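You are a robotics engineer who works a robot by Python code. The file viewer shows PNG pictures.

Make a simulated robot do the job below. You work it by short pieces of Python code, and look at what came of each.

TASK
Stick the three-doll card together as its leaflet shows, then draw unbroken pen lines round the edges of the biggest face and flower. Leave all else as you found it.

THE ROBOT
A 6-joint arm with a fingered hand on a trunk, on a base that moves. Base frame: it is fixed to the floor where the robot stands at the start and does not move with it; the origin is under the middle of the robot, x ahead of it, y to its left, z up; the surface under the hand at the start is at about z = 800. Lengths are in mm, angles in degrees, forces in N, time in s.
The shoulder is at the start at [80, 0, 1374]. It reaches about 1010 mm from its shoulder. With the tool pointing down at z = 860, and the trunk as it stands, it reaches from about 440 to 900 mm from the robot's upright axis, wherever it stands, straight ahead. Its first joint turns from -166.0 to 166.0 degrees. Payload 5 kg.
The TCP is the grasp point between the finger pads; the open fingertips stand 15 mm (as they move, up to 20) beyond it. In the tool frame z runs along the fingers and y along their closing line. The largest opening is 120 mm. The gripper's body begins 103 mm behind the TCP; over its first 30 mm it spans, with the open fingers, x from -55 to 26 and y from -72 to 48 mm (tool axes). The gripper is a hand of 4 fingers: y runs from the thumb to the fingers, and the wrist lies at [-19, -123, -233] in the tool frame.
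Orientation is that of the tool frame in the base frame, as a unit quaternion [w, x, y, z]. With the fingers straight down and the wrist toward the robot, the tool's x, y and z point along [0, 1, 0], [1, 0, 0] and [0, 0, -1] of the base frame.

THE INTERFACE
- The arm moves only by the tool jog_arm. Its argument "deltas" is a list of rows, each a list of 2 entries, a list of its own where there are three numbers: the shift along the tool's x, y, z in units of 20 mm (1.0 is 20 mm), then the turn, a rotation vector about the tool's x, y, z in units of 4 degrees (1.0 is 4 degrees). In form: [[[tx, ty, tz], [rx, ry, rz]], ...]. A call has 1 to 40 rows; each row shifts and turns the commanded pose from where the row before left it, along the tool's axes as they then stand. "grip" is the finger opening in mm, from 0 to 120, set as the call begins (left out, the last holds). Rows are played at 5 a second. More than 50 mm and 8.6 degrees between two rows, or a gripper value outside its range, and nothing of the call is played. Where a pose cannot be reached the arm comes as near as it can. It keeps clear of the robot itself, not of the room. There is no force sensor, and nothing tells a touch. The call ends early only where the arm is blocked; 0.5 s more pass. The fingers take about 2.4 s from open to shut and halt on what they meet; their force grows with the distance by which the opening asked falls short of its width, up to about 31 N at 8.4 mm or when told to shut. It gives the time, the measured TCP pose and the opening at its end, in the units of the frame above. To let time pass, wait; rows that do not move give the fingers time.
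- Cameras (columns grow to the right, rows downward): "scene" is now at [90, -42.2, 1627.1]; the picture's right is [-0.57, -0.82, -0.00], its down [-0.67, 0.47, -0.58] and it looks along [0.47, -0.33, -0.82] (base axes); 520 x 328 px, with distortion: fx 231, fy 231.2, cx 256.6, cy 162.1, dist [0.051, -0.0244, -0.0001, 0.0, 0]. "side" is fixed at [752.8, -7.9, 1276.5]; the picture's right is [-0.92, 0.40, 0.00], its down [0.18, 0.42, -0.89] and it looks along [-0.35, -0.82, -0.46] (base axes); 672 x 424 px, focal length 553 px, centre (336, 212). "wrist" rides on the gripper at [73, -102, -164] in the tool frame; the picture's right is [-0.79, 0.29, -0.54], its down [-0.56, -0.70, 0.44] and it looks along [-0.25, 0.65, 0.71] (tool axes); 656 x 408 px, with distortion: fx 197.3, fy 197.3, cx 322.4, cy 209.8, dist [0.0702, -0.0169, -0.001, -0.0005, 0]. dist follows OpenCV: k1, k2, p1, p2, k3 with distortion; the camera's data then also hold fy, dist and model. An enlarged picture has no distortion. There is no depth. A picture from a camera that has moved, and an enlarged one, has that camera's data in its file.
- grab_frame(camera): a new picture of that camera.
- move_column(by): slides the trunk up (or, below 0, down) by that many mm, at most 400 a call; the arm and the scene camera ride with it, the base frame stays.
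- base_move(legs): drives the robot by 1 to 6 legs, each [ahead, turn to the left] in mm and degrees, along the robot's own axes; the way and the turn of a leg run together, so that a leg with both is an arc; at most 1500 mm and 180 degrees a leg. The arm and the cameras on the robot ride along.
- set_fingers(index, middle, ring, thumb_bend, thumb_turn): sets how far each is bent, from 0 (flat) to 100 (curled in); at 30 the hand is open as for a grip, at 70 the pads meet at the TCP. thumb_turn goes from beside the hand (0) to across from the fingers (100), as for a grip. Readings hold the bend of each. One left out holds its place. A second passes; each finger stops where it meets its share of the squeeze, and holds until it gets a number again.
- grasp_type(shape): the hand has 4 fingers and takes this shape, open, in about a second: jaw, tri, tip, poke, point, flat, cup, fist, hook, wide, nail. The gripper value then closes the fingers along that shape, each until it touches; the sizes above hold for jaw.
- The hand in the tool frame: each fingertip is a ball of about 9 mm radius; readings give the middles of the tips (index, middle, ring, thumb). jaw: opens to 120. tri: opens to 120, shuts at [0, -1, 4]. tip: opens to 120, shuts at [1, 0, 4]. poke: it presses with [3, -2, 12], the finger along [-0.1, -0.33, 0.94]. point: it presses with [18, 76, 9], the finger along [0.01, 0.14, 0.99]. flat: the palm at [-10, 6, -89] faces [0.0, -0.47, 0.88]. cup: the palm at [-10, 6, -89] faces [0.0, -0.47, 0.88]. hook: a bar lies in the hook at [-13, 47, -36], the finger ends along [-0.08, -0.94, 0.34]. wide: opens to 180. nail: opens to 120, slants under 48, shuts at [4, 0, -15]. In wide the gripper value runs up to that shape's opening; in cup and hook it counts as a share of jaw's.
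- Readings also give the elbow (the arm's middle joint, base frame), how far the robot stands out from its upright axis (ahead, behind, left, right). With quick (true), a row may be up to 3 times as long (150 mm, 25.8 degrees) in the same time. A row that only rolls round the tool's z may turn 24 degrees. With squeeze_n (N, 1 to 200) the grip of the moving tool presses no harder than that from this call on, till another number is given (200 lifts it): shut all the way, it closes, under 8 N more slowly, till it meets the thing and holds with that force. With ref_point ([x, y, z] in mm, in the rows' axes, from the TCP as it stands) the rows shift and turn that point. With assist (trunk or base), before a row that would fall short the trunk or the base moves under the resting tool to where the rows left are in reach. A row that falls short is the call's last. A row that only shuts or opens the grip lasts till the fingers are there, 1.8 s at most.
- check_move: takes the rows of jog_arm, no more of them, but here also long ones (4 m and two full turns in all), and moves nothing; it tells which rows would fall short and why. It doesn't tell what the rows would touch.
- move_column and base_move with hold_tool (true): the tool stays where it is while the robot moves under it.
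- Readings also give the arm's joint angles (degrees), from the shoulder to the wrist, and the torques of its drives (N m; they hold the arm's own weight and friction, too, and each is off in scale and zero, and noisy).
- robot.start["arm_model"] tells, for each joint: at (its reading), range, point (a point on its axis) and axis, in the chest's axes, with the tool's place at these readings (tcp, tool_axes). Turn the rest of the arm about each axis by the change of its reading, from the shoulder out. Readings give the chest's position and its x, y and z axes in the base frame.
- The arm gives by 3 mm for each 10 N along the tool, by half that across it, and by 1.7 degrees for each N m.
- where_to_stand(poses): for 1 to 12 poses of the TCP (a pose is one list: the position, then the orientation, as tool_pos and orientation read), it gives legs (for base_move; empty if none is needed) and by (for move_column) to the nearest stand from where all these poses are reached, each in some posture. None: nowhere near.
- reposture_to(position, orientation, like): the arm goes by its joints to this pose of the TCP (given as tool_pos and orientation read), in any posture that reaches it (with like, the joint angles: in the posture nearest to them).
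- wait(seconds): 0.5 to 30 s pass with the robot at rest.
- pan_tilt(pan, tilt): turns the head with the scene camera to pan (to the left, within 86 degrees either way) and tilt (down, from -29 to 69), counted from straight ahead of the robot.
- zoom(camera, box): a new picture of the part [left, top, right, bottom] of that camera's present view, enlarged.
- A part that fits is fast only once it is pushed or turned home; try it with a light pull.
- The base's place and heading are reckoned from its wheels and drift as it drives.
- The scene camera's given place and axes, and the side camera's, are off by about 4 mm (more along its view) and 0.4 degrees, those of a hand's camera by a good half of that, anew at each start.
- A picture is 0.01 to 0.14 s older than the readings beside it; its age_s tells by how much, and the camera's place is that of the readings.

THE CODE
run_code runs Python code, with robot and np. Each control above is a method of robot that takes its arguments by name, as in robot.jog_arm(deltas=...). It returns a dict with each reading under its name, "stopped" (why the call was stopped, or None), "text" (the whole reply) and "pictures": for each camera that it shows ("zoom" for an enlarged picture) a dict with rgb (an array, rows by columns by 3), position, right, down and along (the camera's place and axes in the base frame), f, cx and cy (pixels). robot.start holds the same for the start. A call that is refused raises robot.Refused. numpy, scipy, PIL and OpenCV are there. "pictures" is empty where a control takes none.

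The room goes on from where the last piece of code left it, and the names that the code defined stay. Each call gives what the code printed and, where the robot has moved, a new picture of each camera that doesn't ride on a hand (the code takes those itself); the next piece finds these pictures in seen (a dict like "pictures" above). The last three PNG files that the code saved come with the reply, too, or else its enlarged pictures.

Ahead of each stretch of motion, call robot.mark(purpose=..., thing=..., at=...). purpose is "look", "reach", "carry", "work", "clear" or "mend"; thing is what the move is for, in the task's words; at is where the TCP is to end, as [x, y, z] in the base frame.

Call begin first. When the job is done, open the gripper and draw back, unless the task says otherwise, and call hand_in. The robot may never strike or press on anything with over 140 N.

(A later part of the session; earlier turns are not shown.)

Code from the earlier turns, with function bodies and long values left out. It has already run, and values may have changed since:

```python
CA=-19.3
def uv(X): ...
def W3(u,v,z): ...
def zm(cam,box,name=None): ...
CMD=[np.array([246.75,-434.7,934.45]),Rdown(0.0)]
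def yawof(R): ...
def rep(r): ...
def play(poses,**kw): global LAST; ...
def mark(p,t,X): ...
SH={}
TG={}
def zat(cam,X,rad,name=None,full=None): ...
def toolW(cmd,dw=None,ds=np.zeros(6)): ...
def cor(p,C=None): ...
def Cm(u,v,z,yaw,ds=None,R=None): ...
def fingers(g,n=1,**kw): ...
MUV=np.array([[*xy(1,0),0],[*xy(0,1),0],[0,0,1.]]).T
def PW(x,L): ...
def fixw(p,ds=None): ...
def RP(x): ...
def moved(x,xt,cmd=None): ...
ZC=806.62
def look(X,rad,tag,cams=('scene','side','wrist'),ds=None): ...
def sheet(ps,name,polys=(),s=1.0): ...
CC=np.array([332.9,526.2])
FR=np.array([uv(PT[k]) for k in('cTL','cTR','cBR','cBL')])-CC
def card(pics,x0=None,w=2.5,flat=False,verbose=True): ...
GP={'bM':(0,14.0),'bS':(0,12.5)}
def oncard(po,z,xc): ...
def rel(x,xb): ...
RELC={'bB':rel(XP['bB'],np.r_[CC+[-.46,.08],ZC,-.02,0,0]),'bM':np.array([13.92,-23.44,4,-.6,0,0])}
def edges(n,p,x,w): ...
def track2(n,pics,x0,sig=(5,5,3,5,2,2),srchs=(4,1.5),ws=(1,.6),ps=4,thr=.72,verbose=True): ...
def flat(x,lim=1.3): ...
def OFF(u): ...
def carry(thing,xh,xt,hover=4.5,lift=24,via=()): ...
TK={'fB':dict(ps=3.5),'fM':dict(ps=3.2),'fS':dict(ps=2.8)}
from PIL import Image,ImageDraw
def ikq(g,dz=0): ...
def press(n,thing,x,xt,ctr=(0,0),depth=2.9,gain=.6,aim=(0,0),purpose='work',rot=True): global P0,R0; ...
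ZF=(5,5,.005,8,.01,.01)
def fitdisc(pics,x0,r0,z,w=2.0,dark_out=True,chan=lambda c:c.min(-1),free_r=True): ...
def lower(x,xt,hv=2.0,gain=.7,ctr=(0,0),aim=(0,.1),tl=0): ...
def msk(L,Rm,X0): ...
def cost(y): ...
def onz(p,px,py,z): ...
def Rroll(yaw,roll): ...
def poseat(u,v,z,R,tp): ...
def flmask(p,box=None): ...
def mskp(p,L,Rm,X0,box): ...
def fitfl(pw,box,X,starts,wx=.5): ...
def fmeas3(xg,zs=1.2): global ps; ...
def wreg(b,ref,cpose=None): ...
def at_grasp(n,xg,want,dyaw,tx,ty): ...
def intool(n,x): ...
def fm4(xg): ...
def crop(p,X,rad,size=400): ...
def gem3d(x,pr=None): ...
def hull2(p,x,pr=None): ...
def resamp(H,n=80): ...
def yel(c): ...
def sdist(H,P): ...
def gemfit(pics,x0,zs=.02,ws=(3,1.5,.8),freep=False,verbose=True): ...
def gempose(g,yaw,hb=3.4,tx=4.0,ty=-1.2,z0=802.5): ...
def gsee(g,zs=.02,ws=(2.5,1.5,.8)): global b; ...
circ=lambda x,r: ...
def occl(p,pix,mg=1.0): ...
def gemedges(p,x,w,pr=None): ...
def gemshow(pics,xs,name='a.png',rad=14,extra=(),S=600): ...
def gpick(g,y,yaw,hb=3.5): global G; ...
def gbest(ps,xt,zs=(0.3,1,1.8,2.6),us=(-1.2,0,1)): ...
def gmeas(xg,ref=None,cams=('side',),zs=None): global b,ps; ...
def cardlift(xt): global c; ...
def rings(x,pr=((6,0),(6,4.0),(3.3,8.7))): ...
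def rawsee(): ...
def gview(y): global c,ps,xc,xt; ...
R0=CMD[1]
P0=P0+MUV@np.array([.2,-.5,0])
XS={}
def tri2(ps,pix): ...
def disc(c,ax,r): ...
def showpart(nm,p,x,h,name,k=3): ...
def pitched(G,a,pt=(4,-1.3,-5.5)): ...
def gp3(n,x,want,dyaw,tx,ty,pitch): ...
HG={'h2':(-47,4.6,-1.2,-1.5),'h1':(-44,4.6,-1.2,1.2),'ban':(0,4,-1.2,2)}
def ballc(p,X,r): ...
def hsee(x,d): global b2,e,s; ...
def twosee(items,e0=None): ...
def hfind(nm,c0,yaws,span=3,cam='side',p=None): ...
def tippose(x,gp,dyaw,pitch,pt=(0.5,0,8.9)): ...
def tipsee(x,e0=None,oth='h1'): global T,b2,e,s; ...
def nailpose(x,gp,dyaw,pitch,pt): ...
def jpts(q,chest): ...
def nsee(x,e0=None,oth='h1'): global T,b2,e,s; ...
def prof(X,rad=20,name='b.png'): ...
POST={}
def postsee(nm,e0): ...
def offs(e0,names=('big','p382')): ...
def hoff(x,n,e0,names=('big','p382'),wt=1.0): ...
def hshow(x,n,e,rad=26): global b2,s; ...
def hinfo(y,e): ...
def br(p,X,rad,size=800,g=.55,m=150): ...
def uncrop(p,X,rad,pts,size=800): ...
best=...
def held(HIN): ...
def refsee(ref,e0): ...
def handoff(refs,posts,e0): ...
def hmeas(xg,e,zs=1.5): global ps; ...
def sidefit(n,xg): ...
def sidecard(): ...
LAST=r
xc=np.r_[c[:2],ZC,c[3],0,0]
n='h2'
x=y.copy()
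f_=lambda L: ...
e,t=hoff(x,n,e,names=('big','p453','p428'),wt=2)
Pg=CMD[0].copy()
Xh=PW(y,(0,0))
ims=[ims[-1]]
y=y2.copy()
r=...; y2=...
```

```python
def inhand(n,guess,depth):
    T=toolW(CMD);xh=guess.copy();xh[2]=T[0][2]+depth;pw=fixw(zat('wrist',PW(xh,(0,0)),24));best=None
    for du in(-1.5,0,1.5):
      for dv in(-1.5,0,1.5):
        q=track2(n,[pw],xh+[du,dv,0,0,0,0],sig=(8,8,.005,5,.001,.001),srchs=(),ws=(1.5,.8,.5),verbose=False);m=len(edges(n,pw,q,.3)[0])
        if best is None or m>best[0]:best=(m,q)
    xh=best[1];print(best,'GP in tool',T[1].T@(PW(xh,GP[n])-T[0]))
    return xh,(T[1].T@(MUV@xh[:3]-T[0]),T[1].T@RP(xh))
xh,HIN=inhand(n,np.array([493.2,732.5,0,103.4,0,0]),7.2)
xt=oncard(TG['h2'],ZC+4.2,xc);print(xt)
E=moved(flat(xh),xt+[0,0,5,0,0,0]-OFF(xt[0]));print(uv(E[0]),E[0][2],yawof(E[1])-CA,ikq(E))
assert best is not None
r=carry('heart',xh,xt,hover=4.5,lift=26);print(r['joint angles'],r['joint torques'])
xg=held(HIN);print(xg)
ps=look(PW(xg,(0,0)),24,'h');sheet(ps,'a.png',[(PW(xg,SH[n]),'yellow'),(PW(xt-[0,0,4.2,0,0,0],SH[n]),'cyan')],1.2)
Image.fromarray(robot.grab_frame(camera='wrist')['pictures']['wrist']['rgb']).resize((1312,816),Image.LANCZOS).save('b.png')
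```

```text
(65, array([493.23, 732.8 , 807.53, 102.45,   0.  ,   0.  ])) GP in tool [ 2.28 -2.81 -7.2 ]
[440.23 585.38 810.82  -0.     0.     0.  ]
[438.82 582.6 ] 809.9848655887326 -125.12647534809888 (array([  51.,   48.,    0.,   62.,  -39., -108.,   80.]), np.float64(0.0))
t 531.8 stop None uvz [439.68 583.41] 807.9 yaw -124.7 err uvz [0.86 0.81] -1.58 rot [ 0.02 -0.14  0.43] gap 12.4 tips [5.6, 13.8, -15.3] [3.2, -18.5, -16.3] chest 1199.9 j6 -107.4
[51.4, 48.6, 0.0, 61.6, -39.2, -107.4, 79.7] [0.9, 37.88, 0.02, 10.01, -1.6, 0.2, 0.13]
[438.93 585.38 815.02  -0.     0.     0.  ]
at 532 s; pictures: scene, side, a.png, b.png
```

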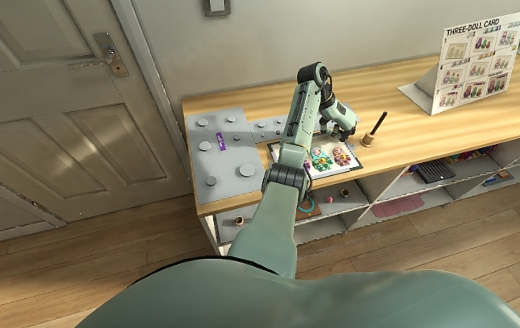

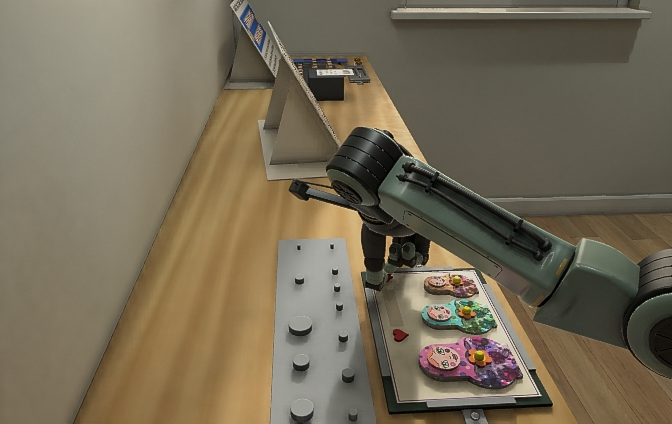

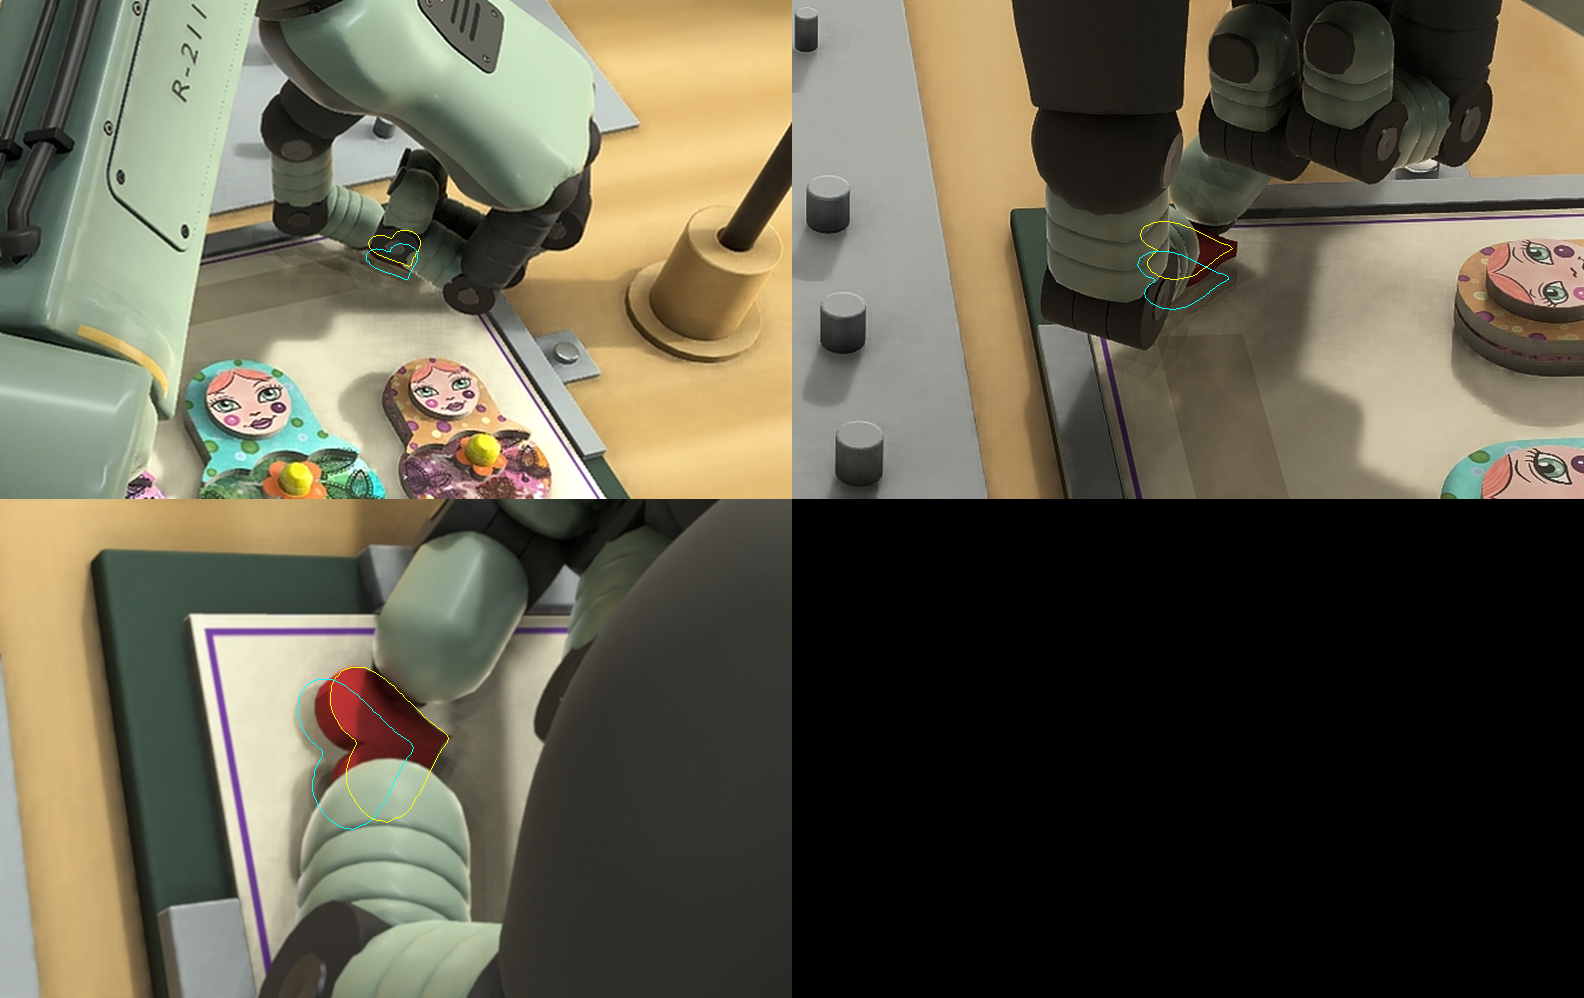

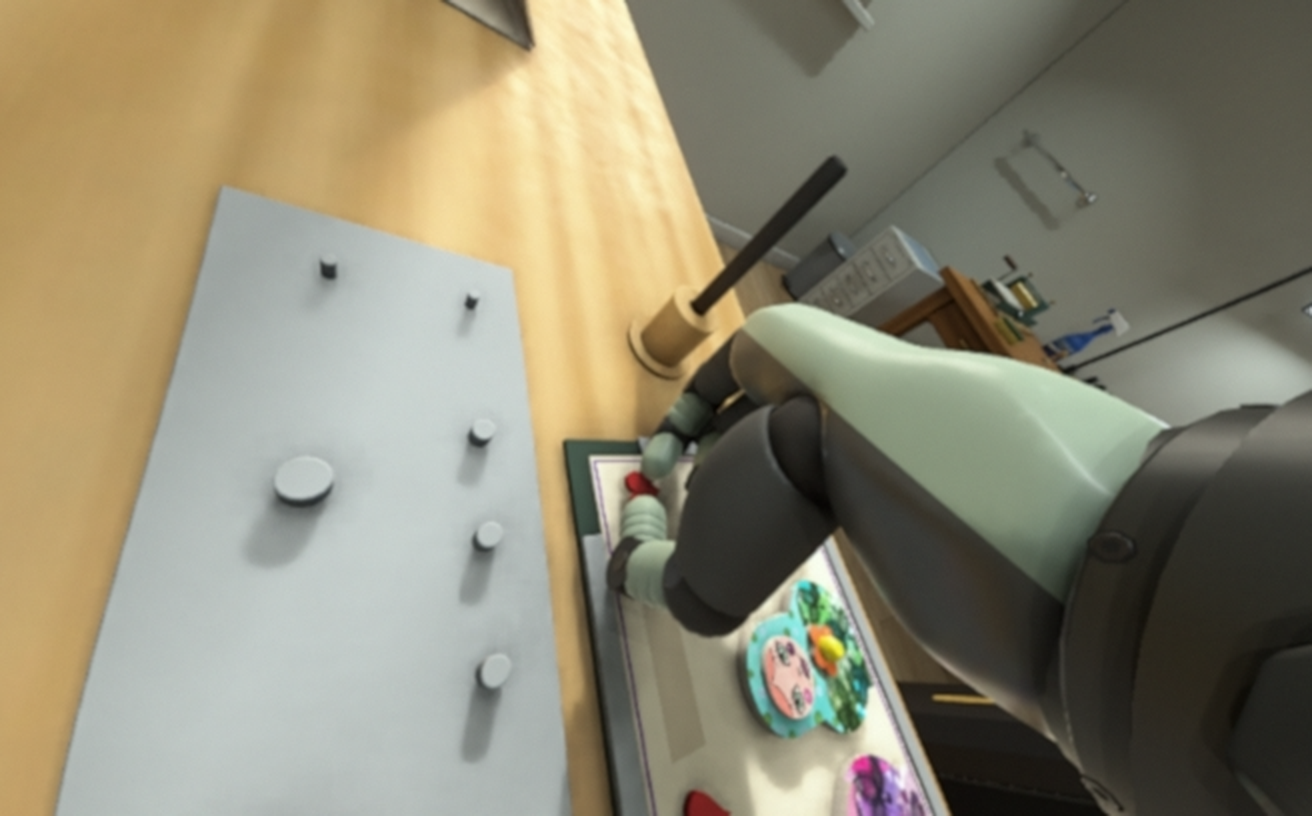

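```python
def cornersee(e0):
    X=PW(xc,FR[1]+[-14,-14]) if FR[1][0]>0 and FR[1][1]>0 else None
    p=fixw(zat('wrist',X,36));d=MUV.T@(X-cor(p)['position']);d=d/-d[2]
    y=xc.copy();y[:2]-=e0[:2]+d[:2]*e0[2];y=card([p],x0=y,flat=True,verbose=False)
    sh=uv(PW(y,FR[1]+[-14,-14]))-uv(X);print('corner apparent',sh,'yaw',(y[3]-xc[3]).round(2),'ray',d);return d,sh
def off2(e0):
    A=[];B=[];W=[]
    for (d,sh),w in [(cornersee(e0),3)]+[(postsee(k,e0)[:2],1) for k in('p428','p473','p453')]+[(refsee('fM',e0)[:2],1)]:
        A+=[[1,0,d[0]],[0,1,d[1]]];B+=list(-sh);W+=[w,w]
    A,B,W=map(np.array,(A,B,W));e=np.linalg.lstsq(A*W[:,None],B*W,rcond=None)[0];print('e',e,'res',A@e-B);return e
print(FR)
e=off2(np.array([0,0,1.]))
def tipside(x):
    p=zat('side',PW(x,(0,-8)),16);return p
X=PW(xg,(0,0));pw=fixw(zat('wrist',X,22),np.r_[MUV@e,0,0,0])
x=track2(n,[pw],xg+np.r_[e,0,0,0],sig=(5,5,.005,5,.001,.001),srchs=(),ws=(1.5,.8,.5));print('off',x-xt)
psd=zat('side',X,20)
sheet([pw,psd],'a.png',[(PW(x,SH[n]),'yellow'),(PW(x,[[0,-10.4],[0,-10.3]]),'cyan'),(PW(x-[0,0,4.2,0,0,0],SH[n]),'lime')],1.3)
PEN1=[fixw(zat('wrist',W3(550,531,890),75),np.r_[MUV@e,0,0,0]),fixw(zat('wrist',W3(550,531,835),35),np.r_[MUV@e,0,0,0]),fixw(zat('wrist',W3(550,531,935),25),np.r_[MUV@e,0,0,0]),zat('scene',W3(550,531,875),85)]
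sheet(PEN1,'b.png',[],1.1)
```

```text
[[-127.31   80.27]
 [ 127.45   79.87]
 [ 127.04  -80.19]
 [-127.19  -79.92]]
corner apparent [-1.4  0.9] yaw -0.13 ray [ 0.31 -0.68 -1.  ]
p428 apparent [-0.43  0.83] 0.05 ray [ 0.21 -0.28 -1.  ]
p473 apparent [-0.92  0.69] 0.01 ray [ 0.49 -0.28 -1.  ]
p453 apparent [-0.52  0.11] 0.09 ray [ 0.36  0.06 -1.  ]
fM pose [345.22 528.2  818.62   0.73  -0.     0.  ] n [83] [100] med res 0.04
fM apparent [-1.15  0.99  0.    0.16] ray [-0.31 -1.15 -1.  ]
e [ 1.07 -0.54  0.49] res [-0.18  0.04  0.74  0.16  0.39  0.02  0.73 -0.4  -0.23 -0.11]
h2 pose [440.05 585.06 815.51  -0.93   0.    -0.  ] n [] [70] med res 0.07
off [-0.18 -0.33  4.69 -0.93  0.   -0.  ]
at 532 s; pictures: a.png, b.png
```

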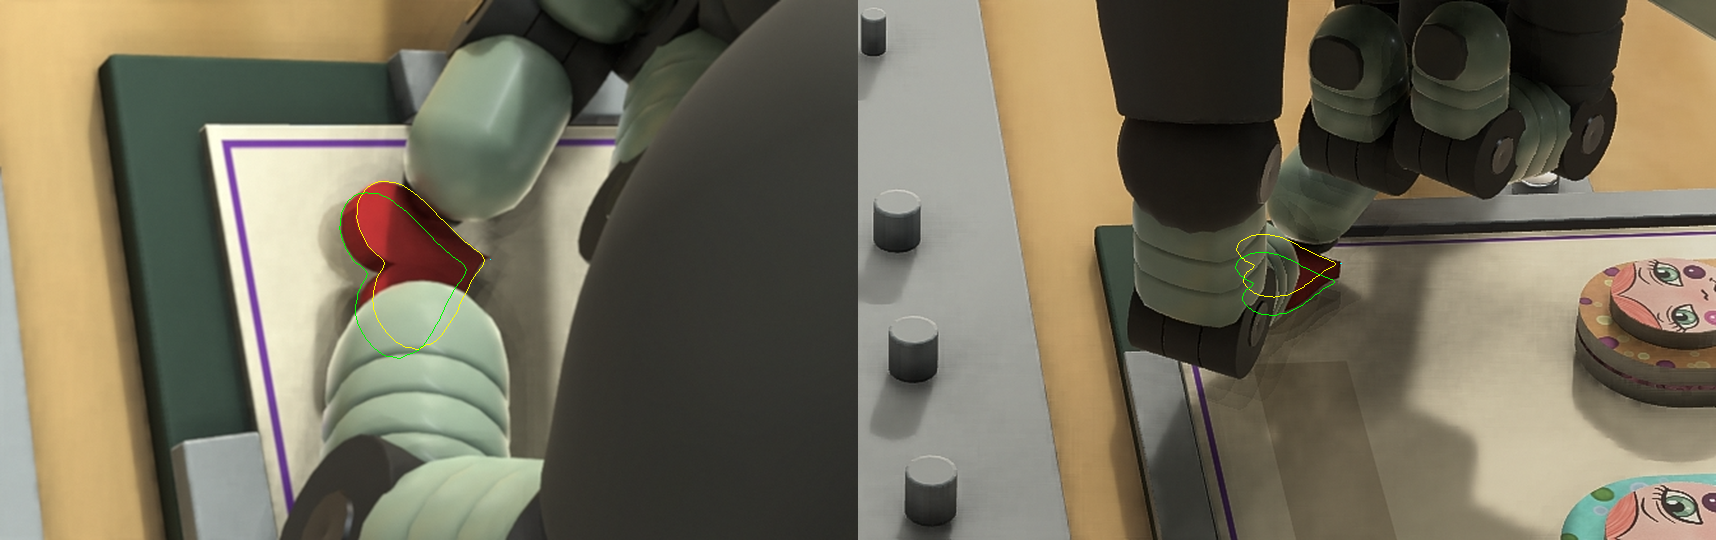

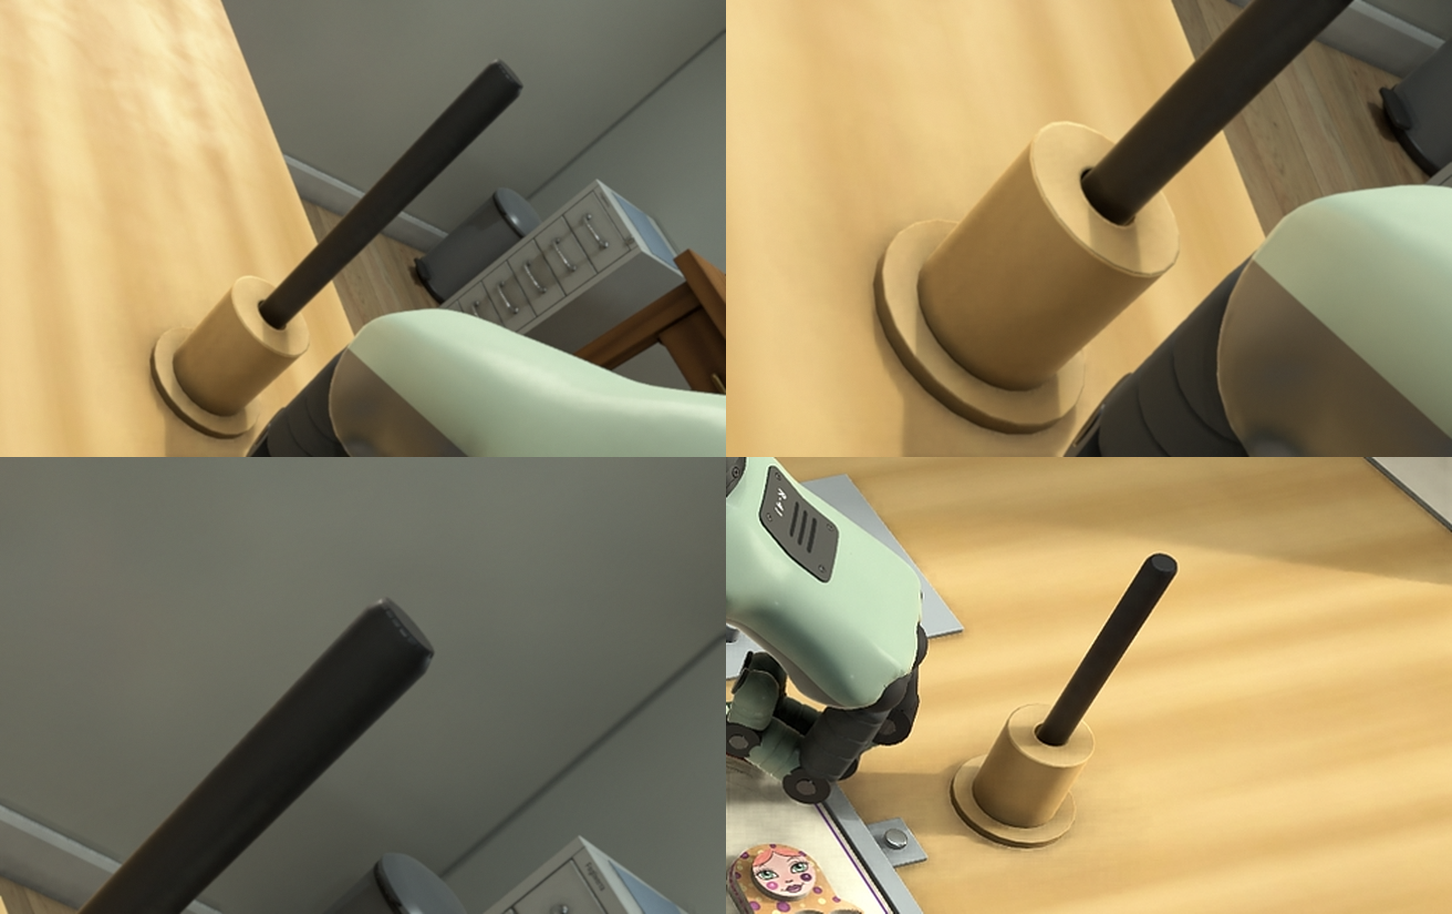

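```python
x=x+[-.15,.3,.45,0,0,0]
r=lower(x,xt,hv=1.3,gain=.7,aim=(0,0));print(r['joint torques'])
def h2meas(e0,dep=7.65):
    global e,pw,psd
    e=off2(e0);xg=held(HIN)+np.r_[e,0,0,0]+np.array([.31,-.68,-1,0,0,0])*(7.2-dep)
    X=PW(xg,(0,0));pw=fixw(zat('wrist',X,22),np.r_[MUV@e,0,0,0])
    x=track2(n,[pw],xg,sig=(5,5,.005,5,.001,.001),srchs=(),ws=(1.5,.8,.5));print('off',x-xt)
    psd=zat('side',X,20)
    sheet([pw,psd],'a.png',[(PW(x,SH[n]),'yellow'),(PW(x-[0,0,4.2,0,0,0],SH[n]),'lime')],1.3);return x
x=h2meas(e)
```

```text
t 532.7 stop None uvz [438.3  582.82] 803.8 yaw -123.93 err uvz [-0.8   0.23] -1.85 rot [-0.03  0.01  0.26] gap 12.4 tips [5.6, 13.8, -15.3] [3.2, -18.5, -16.3] chest 1199.9 j6 -106.9
[0.14, 36.91, -0.47, 9.95, -1.71, 0.16, 0.04]
corner apparent [-0.47  1.06] yaw -0.05 ray [ 0.33 -0.69 -1.  ]
p428 apparent [0.41 0.94] 0.08 ray [ 0.23 -0.28 -1.  ]
p473 apparent [-0.05  0.86] 0.01 ray [ 0.51 -0.28 -1.  ]
p453 apparent [0.32 0.26] 0.06 ray [ 0.38  0.07 -1.  ]
fM pose [346.23 528.34 818.62   0.75  -0.     0.  ] n [83] [101] med res 0.04
fM apparent [-0.14  1.14  0.    0.18] ray [-0.31 -1.17 -1.  ]
e [ 0.13 -0.67  0.52] res [-0.17  0.04  0.66  0.13  0.35  0.05  0.65 -0.37 -0.17 -0.13]
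h2 pose [439.15 585.24 812.15   0.47   0.    -0.  ] n [] [71] med res 0.06
off [-1.08 -0.15  1.33  0.47  0.   -0.  ]
at 533 s; pictures: scene, side, a.png
```

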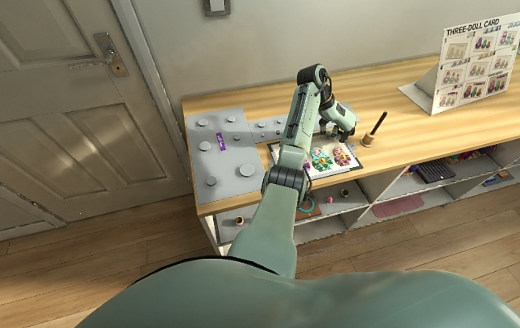

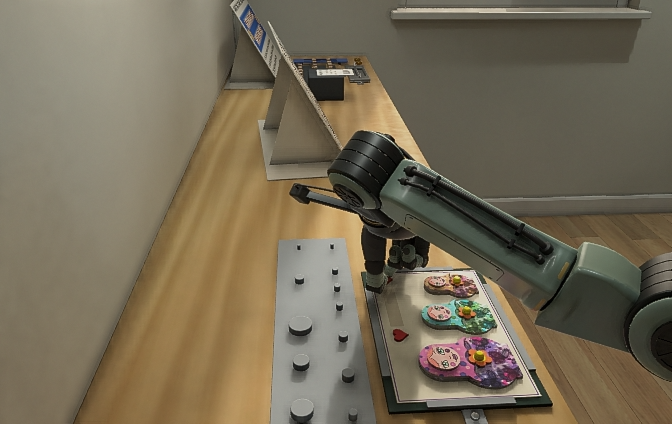

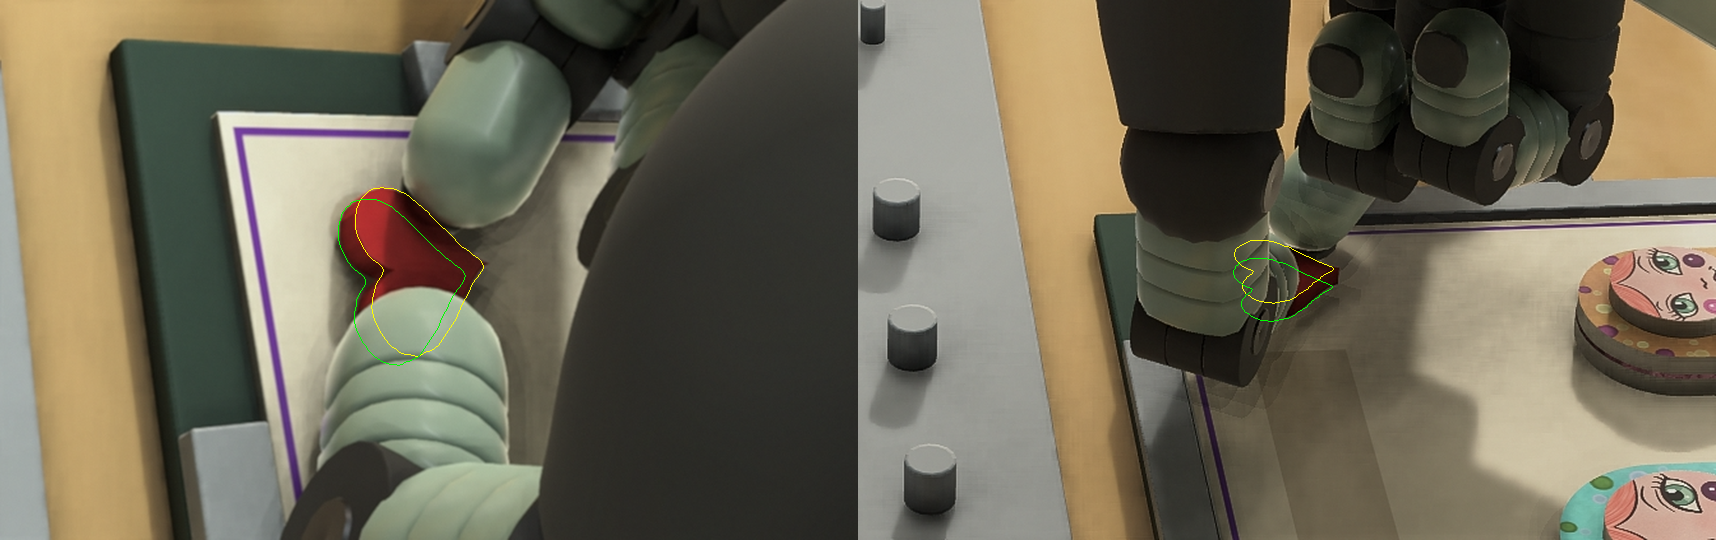

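```python
r=press(n,'heart',x,xt,ctr=(0,0),depth=3.5,gain=.75,rot=False)
def h2on(e0):
    global pw,psd
    d,sh=cornersee(e0);ee=np.r_[-sh-d[:2]*e0[2],e0[2]]
    X=PW(xt,(0,0));pw=fixw(zat('wrist',X,22),np.r_[MUV@ee,0,0,0])
    x=track2(n,[pw],xt,sig=(5,5,.005,5,.001,.001),srchs=(),ws=(2,1.5,.8,.5));print('off',x-xt)
    psd=zat('side',X,20);return x
e=off2(e+[0,0,2]);x=h2on(e);sheet([pw,psd],'a.png',[(PW(x,SH[n]),'yellow'),(PW(x-[0,0,4.2,0,0,0],SH[n]),'lime')],1.3)
```

```text
t 534.2 stop None uvz [439.94 582.97] 801.9 yaw -123.93 err uvz [0.03 0.27] 1.08 rot [-0.14 -0.19  0.26] gap 11.5 tips [4.8, 13.1, -14.3] [3.2, -18.5, -16.3] chest 1201.2 j6 -106.3
[0.68, 32.47, 0.17, 8.43, -0.87, 0.21, -0.06]
corner apparent [-2.54  3.46] yaw 0.0 ray [ 0.33 -0.71 -1.  ]
p428 apparent [-1.34  2.35] 0.02 ray [ 0.23 -0.29 -1.  ]
p473 apparent [-2.75  2.32] 0.04 ray [ 0.52 -0.29 -1.  ]
p453 apparent [-2.07  0.63] 0.08 ray [ 0.39  0.07 -1.  ]
fM pose [346.2  531.89 818.62   0.78   0.    -0.  ] n [83] [103] med res 0.08
fM apparent [-0.18  4.68 -0.    0.2 ] ray [-0.32 -1.21 -1.  ]
e [ 1.32 -1.2   3.15] res [-0.17  0.03  0.69  0.24  0.22  0.21  0.48 -0.34  0.12 -0.33]
corner apparent [-2.53  3.46] yaw 0.04 ray [ 0.33 -0.71 -1.  ]
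h2 pose [441.14 585.31 810.82   1.25   0.     0.  ] n [] [68] med res 0.07
off [ 0.91 -0.07 -0.    1.25  0.    0.  ]
at 534 s; pictures: scene, side, a.png
```

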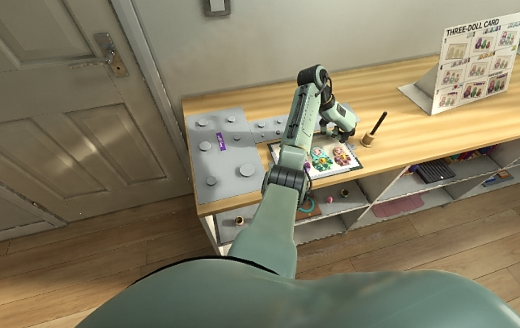

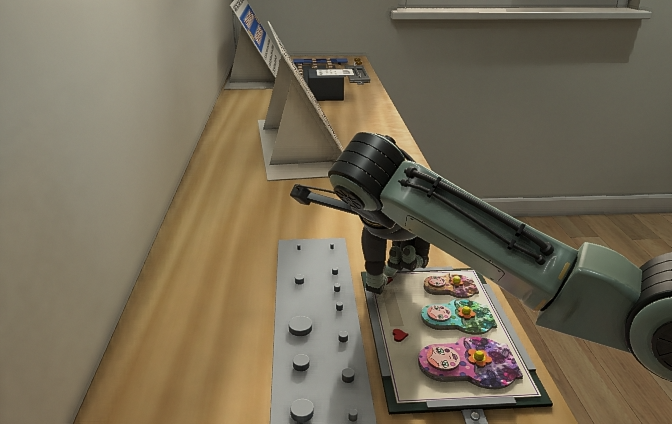

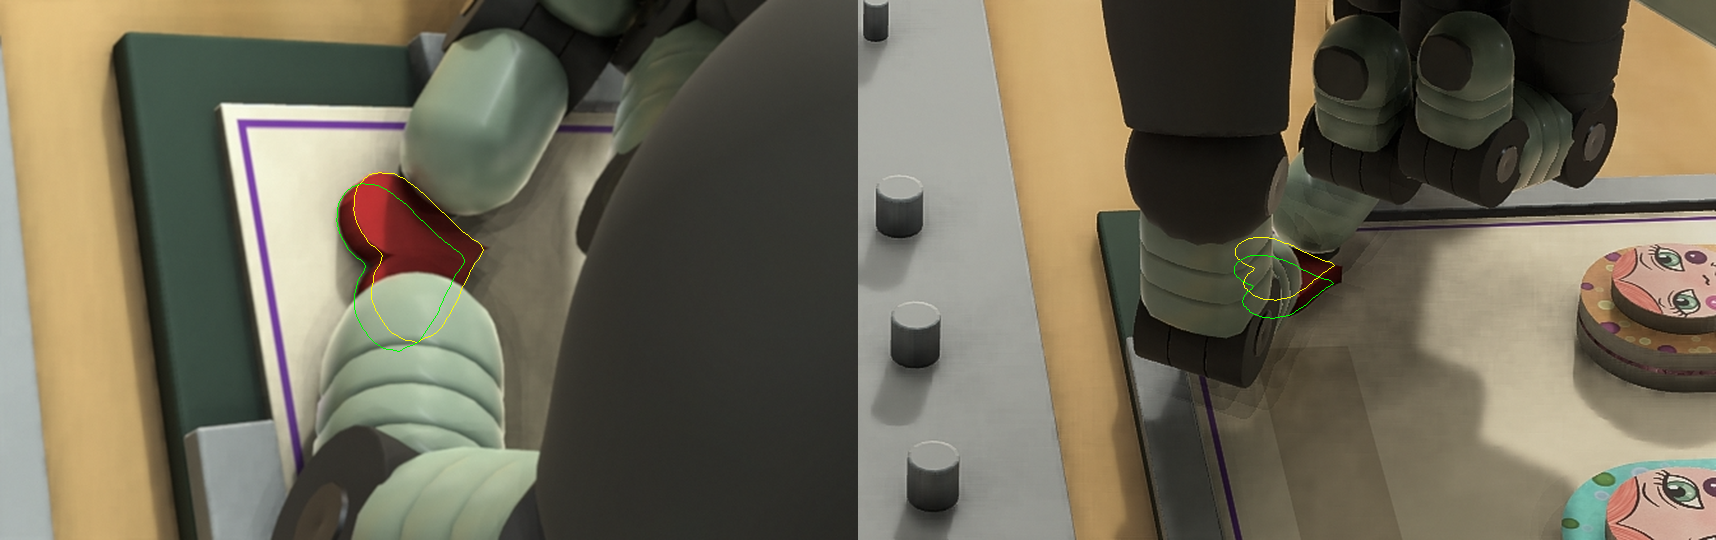

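```python
cp0=sidecard();Xh=PW(xt,(0,0));ims=[br(psd,Xh+MUV@[0,-10,0],34,530)];xp=x.copy()
for i,z in enumerate((.8,1.8,2.6)):
    r=play([(P0+[0,0,d],R0) for d in((-2.2,-.8) if i==0 else ())+(z,z)],grip=0,squeeze_n=2);print(r['joint torques'])
    c=sidecard();dl=(PW(c,uv(Xh)-CC)-PW(cp0,uv(Xh)-CC));x=h2on(np.array([1,-1,0.]));print(z,'heart on card',(x-xp)[:4],'card here',uv(dl),dl[2].round(2));ims.append(br(psd,Xh+MUV@[0,-10,0],34,530))
    if dl[2]>.5 or np.linalg.norm((x-xp)[:2])>.8:break
Image.fromarray(np.hstack(ims[:1]+ims[-2:])).save('a.png')
```

```text
t 535.2 stop None uvz [440.58 582.66] 803.6 yaw -123.93 err uvz [ 0.66 -0.04] -1.52 rot [-0.14 -0.19  0.26] gap 11.1 tips [5.0, 14.8, -13.9] [3.0, -18.1, -17.0] chest 1199.6 j6 -106.6
[0.64, 36.89, -0.88, 9.23, -1.32, 0.05, -0.12]
corner apparent [-0.83  1.31] yaw 0.05 ray [ 0.33 -0.69 -1.  ]
h2 pose [440.92 584.98 810.82   1.01   0.     0.  ] n [] [67] med res 0.06
off [ 0.69 -0.4  -0.    1.01  0.    0.  ]
0.8 heart on card [-0.22 -0.33 -0.   -0.24] card here [-0.29  0.08] 0.09
t 535.7 stop None uvz [440.52 582.85] 804.1 yaw -123.93 err uvz [0.6  0.15] -2.02 rot [-0.19 -0.04  0.26] gap 11.1 tips [5.0, 14.8, -13.9] [3.0, -18.1, -17.0] chest 1199.6 j6 -106.6
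[0.73, 37.24, -0.09, 10.27, -1.72, 0.23, 0.09]
corner apparent [-0.45  0.75] yaw -0.07 ray [ 0.32 -0.69 -1.  ]
h2 pose [440.79 584.88 810.82   0.97  -0.     0.  ] n [] [71] med res 0.06
off [ 0.56 -0.5  -0.    0.97 -0.    0.  ]
1.8 heart on card [-0.35 -0.43  0.   -0.28] card here [-0.25  0.23] 0.47
t 536.2 stop None uvz [438.68 585.07] 804.7 yaw -123.93 err uvz [-1.24  2.37] -2.22 rot [-0.14 -0.19  0.26] gap 11.1 tips [5.0, 14.8, -13.9] [3.0, -18.1, -17.0] chest 1199.6 j6 -106.7
[0.22, 37.48, 0.12, 9.57, -1.73, 0.21, -0.06]
corner apparent [-0.13  0.23] yaw -0.08 ray [ 0.32 -0.68 -1.  ]
h2 pose [440.77 584.81 810.82   1.09  -0.     0.  ] n [] [72] med res 0.05
off [ 0.54 -0.58  0.    1.09 -0.    0.  ]
2.6 heart on card [-0.37 -0.51  0.   -0.16] card here [-0.09  0.36] 1.0
at 536 s; pictures: scene, side, a.png
```

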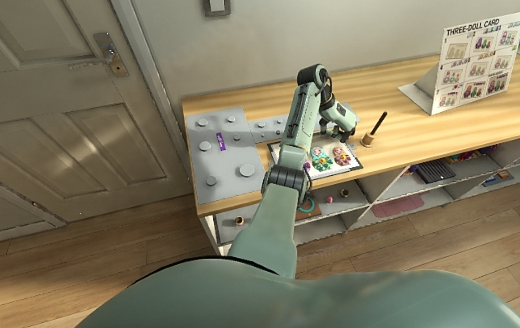

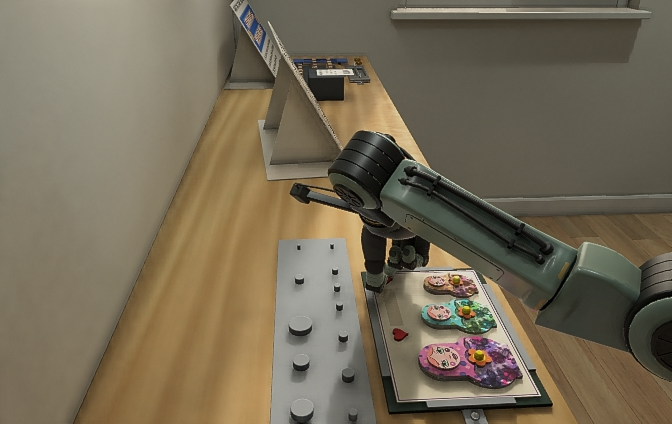

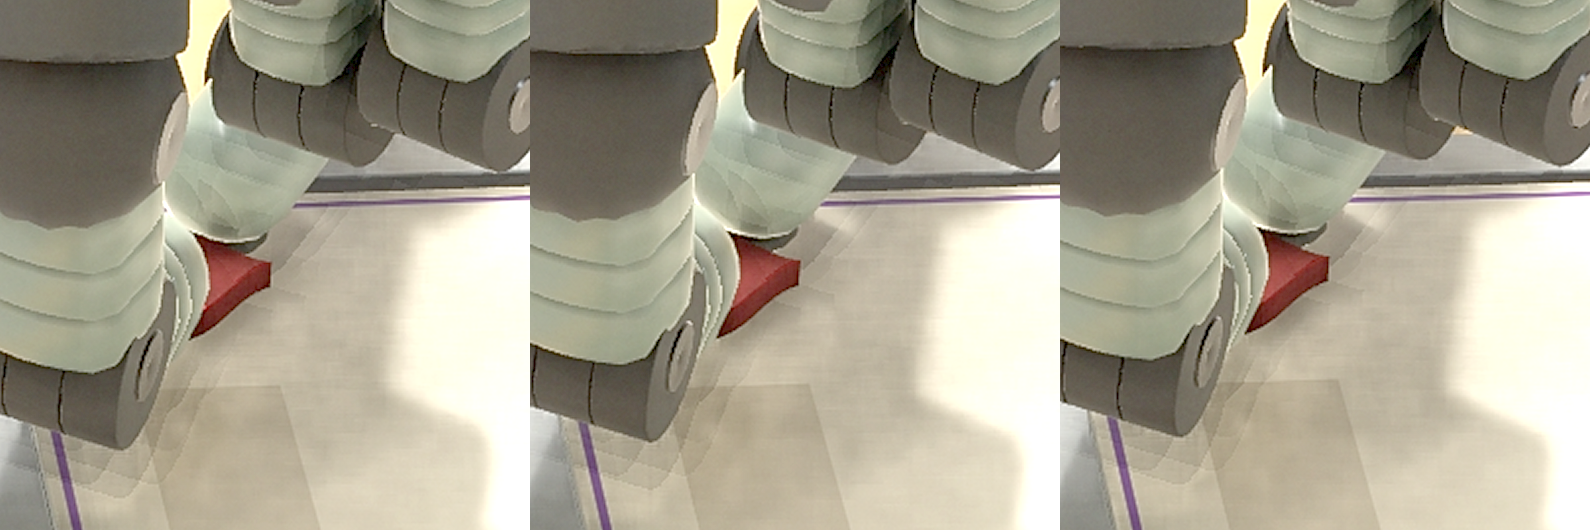

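```python
print(SH['ban'].min(0),SH['ban'].max(0),HG['ban'])
xb=np.array(XS['ban'],float);print(xb)
Gb=nailpose(xb,(0,0),0,0,(3.0,-1.5,-8));xtb=oncard(TG['ban'],ZC+4.2,xc);Gbt=nailpose(xtb,(0,0),0,0,(3.0,-1.5,-7))
for h in(40,70,100,130,160):
    print(1200+h,'ban',ikq(Gb,-h),ikq(Gbt,-h),'pen',ikq(Cm(550,531,915,-45),-h),ikq(Cm(260,520,920,-45),-h))
p=zat('scene',PW(xb,(0,0)),70);sheet([p],'a.png',[(PW(xb,SH['ban']),'yellow')],1.5)
```

```text
[-42.5  -9. ] [42.5  9. ] (0, 4, -1.2, 2)
[ 32.48 674.86 806.6  -88.01   0.    -0.  ]
1240 ban (array([  13.,   32.,    0.,   84.,  -41., -113.,   77.]), np.float64(0.0)) (array([ 67.,  33.,   0.,  83.,  26., -90., -42.]), np.float64(0.0)) pen (array([ 74.,  45.,   0.,  80.,   6., -89.,  -8.]), np.float64(0.0)) (array([  51.,   23.,    0.,  126.,   -8., -113.,    7.]), np.float64(0.0))
1270 ban (array([  13.,   31.,    0.,   81.,  -40., -110.,   79.]), np.float64(0.0)) (array([ 67.,  32.,   0.,  81.,  26., -86., -43.]), np.float64(0.0)) pen (array([ 74.,  43.,   0.,  79.,   6., -86.,  -9.]), np.float64(0.0)) (array([  51.,   20.,    0.,  125.,   -8., -108.,    8.]), np.float64(0.0))
1300 ban (array([  13.,   30.,    0.,   77.,  -39., -106.,   82.]), np.float64(0.0)) (array([ 67.,  31.,   0.,  77.,  27., -82., -45.]), np.float64(0.0)) pen (array([ 74.,  41.,   0.,  77.,   6., -82.,  -9.]), np.float64(0.0)) (array([  51.,   17.,    0.,  123.,   -8., -103.,    8.]), np.float64(0.0))
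1330 ban (array([  13.,   29.,    0.,   73.,  -38., -103.,   85.]), np.float64(0.0)) (array([ 67.,  30.,   0.,  74.,  27., -78., -48.]), np.float64(0.0)) pen (array([ 74.,  40.,   0.,  75.,   6., -78.,  -9.]), np.float64(0.0)) (array([ 51.,  14.,   0., 121.,  -8., -98.,   9.]), np.float64(0.0))
1360 ban (array([ 13.,  29.,   0.,  69., -38., -99.,  88.]), np.float64(0.0)) (array([ 67.,  30.,   0.,  69.,  28., -74., -50.]), np.float64(0.0)) pen (array([ 74.,  39.,   0.,  72.,   6., -74., -10.]), np.float64(0.0)) (array([ 51.,  11.,   0., 118.,  -8., -93.,  10.]), np.float64(0.0))
at 536 s; pictures: a.png
```

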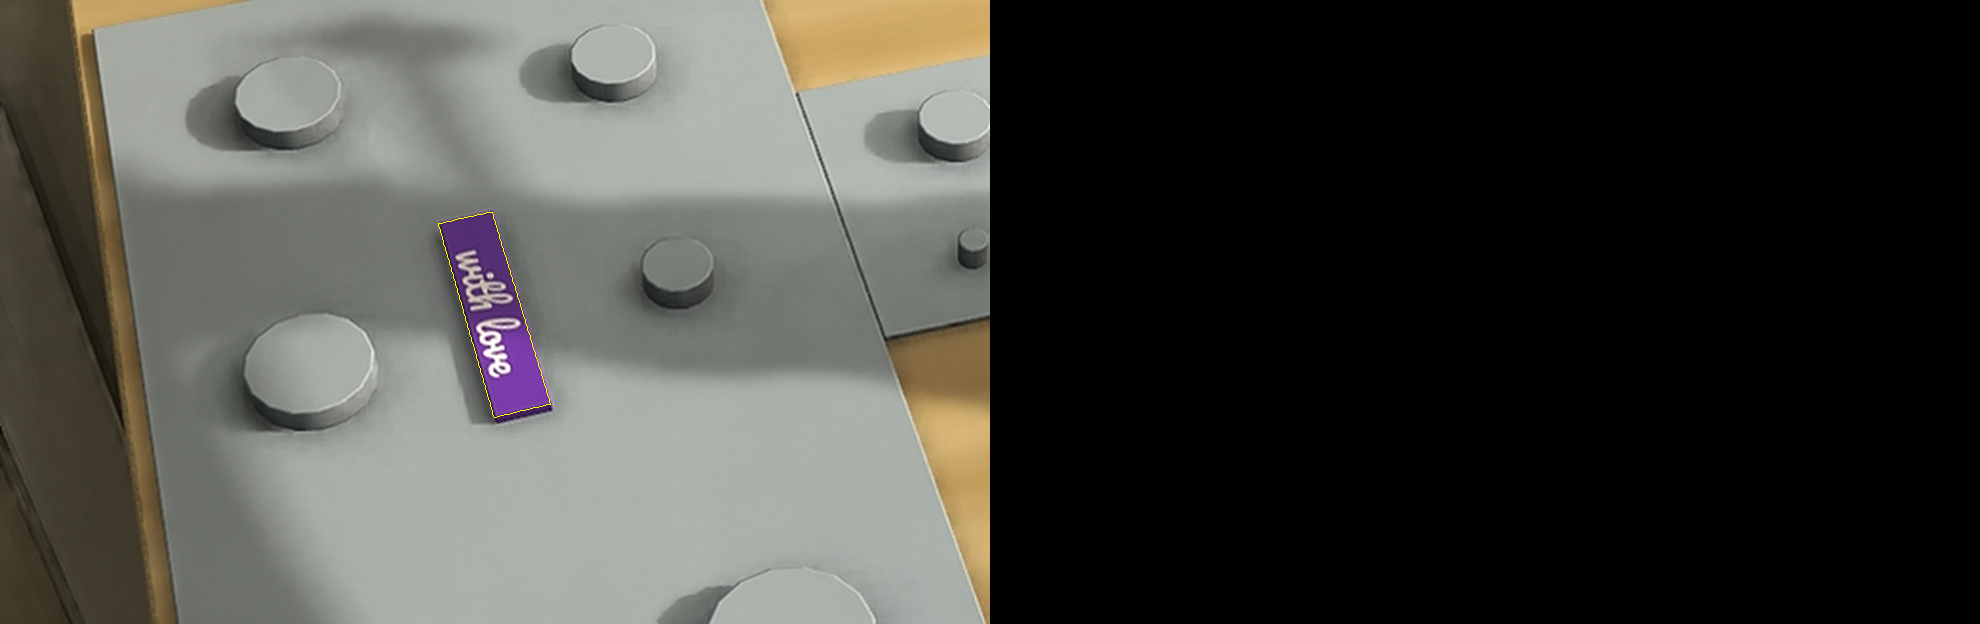

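```python
mark('clear','heart',P0+[0,0,118])
r=play([(P0+[0,0,d],R0) for d in(1.5,.6)])
r=play([(P0+[0,0,d],R0) for d in(.5,.7,2.0,4.5,8)],grip=19,squeeze_n=8)
z0=LAST['chest position'][2];tp0=np.array(LAST['tool_pos'])
r=robot.move_column(by=110);print(r['stopped'],r['chest position'],r['tool_pos'],np.array(r['tool_pos'])-tp0);CMD[0]=CMD[0]+[0,0,r['chest position'][2]-z0];LAST=r;rep(r)
c=sidecard();print('card',c-xc);c=card([zm('side',[355,262,565,424])],flat=True);xc=np.r_[c[:2],ZC,c[3],0,0]
xt=oncard(TG['h2'],ZC+4.2,xc);q,p=sidefit('h2',xt);print('h2 off',q-xt);RELC['h2']=rel(q,xc)
xt1=oncard(TG['h1'],ZC+4.2,xc);q1,p1=sidefit('h1',xt1);print('h1 off',q1-xt1)
sheet([p,zat('scene',W3(333,526,807),115)],'a.png',[(PW(q,SH['h2']),'yellow'),(PW(xc,FR),'cyan')],1.3)
```

```text
t 536.8 stop None uvz [439.71 583.95] 803.4 yaw -123.93 err uvz [-0.21  1.25] -1.52 rot [-0.14 -0.19  0.26] gap 11.3 tips [5.0, 14.8, -13.9] [3.6, -19.3, -17.2] chest 1199.7 j6 -106.6
t 538.8 stop None uvz [441.16 584.03] 811.2 yaw -123.93 err uvz [1.24 1.33] -1.12 rot [-0.14 -0.19  0.26] gap 20.5 tips [3.9, 18.9, -14.6] [2.9, -19.7, -16.8] chest 1199.6 j6 -107.2
None [-0.1, -0.5, 1308.5] [405.2, -608.6, 919.0] [ -0.2   0.8 107.8]
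t 540.8 stop None uvz [440.47 583.58] 919.0 yaw -123.93 err uvz [0.55 0.88] -2.22 rot [-0.29  0.01  0.26] gap 20.5 tips [3.9, 18.9, -14.6] [2.9, -19.7, -16.8] chest 1308.5 j6 -107.2
card [ 0.19  0.08 -0.1  -0.    0.03 -0.01]
card d [-0.42 -0.33 -0.   -0.    0.    0.  ] n [354] res 0.04
h2 off [ 0.13 -0.62 -0.    1.93  0.    0.  ]
h1 off [-0.39 -0.41 -0.    0.12  0.    0.  ]
at 541 s; pictures: scene, side, a.png
```

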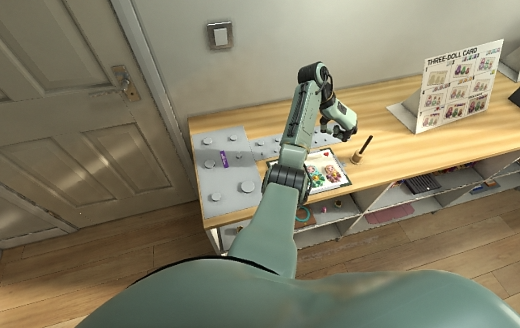

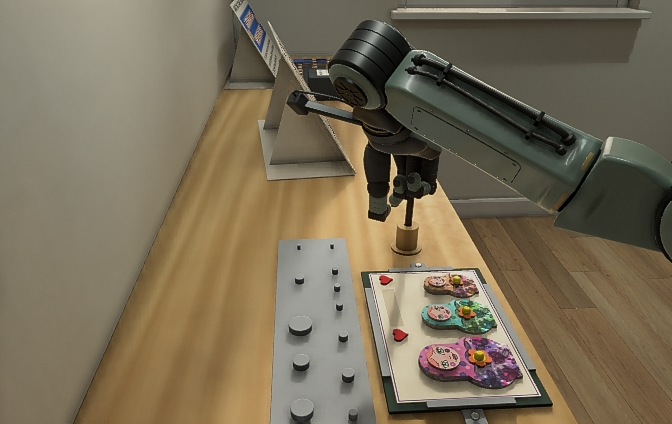

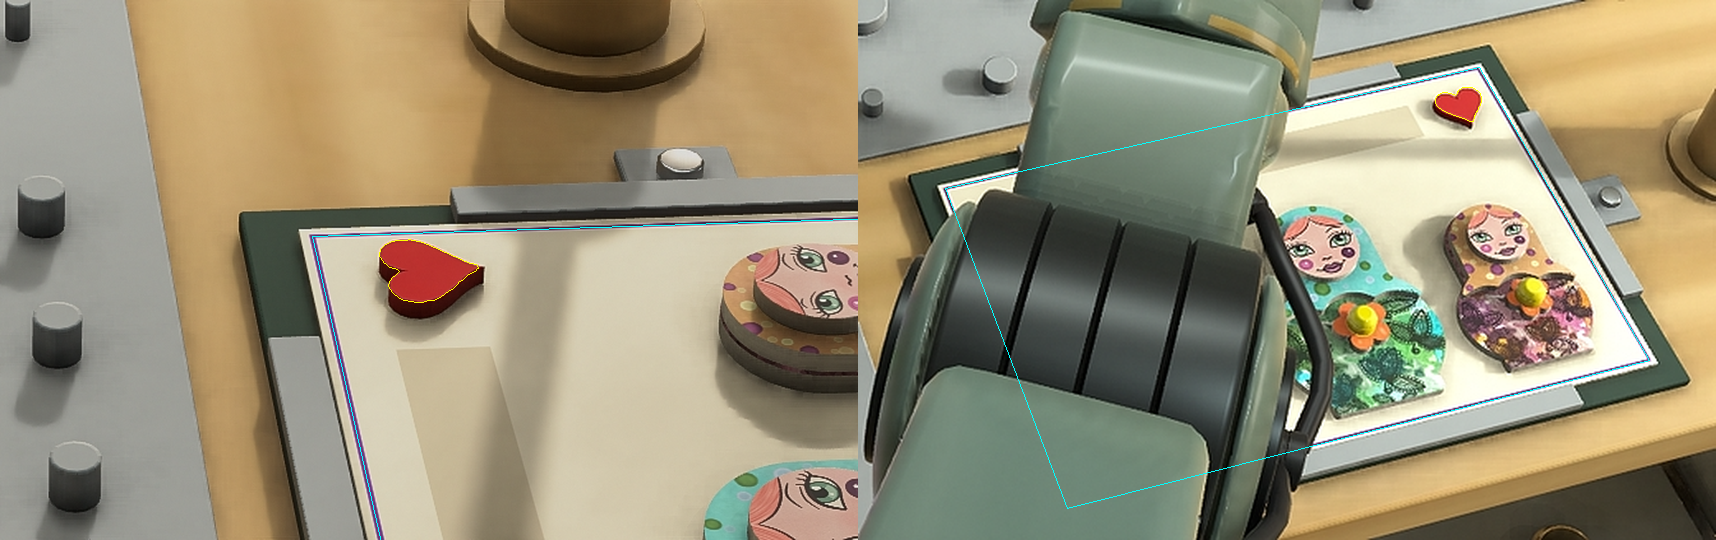

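```python
PEN2=[fixw(zat('wrist',W3(550,531,880),80)),fixw(zat('wrist',W3(550,531,835),35)),fixw(zat('wrist',W3(550,531,935),25)),zat('scene',W3(550,531,875),85)]
for nm,c0_,r0_ in [('b1',(-27,662),19.5),('b2',(92.5,673),15),('b3',(-27,513),17),('b4',(93,523),26)]:
    p=zat('scene',W3(*c0_,811.8),30);c1,r1,rs=fitdisc([p],c0_,r0_,811.8,w=2.5);print(nm,c1,r1,rs);POST[nm]=(c1,r1)
n='ban';p=zat('scene',PW(xb,(0,0)),50);x=track2(n,[p],xb,sig=ZF,**TK[n]);print(x-xb)
sheet([p]+PEN2[:3],'a.png',[(PW(x,SH[n]),'yellow')]+[(circ(np.r_[POST[k][0],811.8,0,0,0],POST[k][1]),'cyan') for k in('b1','b2')],1.1)
G0=nailpose(x,(0,0),0,2,(3.0,-1.5,-8.2));print(uv(G0[0]),G0[0][2],ikq(G0))
```

```text
b1 [-27.02 663.94] 19.984782495353105 0.10837738620555726
b2 [ 92.96 671.01] 13.706913633300756 0.18283604831205125
b3 [-26.97 514.3 ] 16.011105237104026 0.09032912393685244
b4 [ 93.01 523.95] 24.67722236165209 0.12238793184466168
ban pose [ 32.4 674.9 806.6 -88.   -0.   -0. ] n [80] [117] med res 0.04
[-0.08  0.04 -0.    0.01 -0.   -0.  ]
[ 34.68 670.38] 798.6984954080403 (array([  14.,   30.,    0.,   77.,  -37., -105.,   83.]), np.float64(0.0))
at 541 s; pictures: a.png
```

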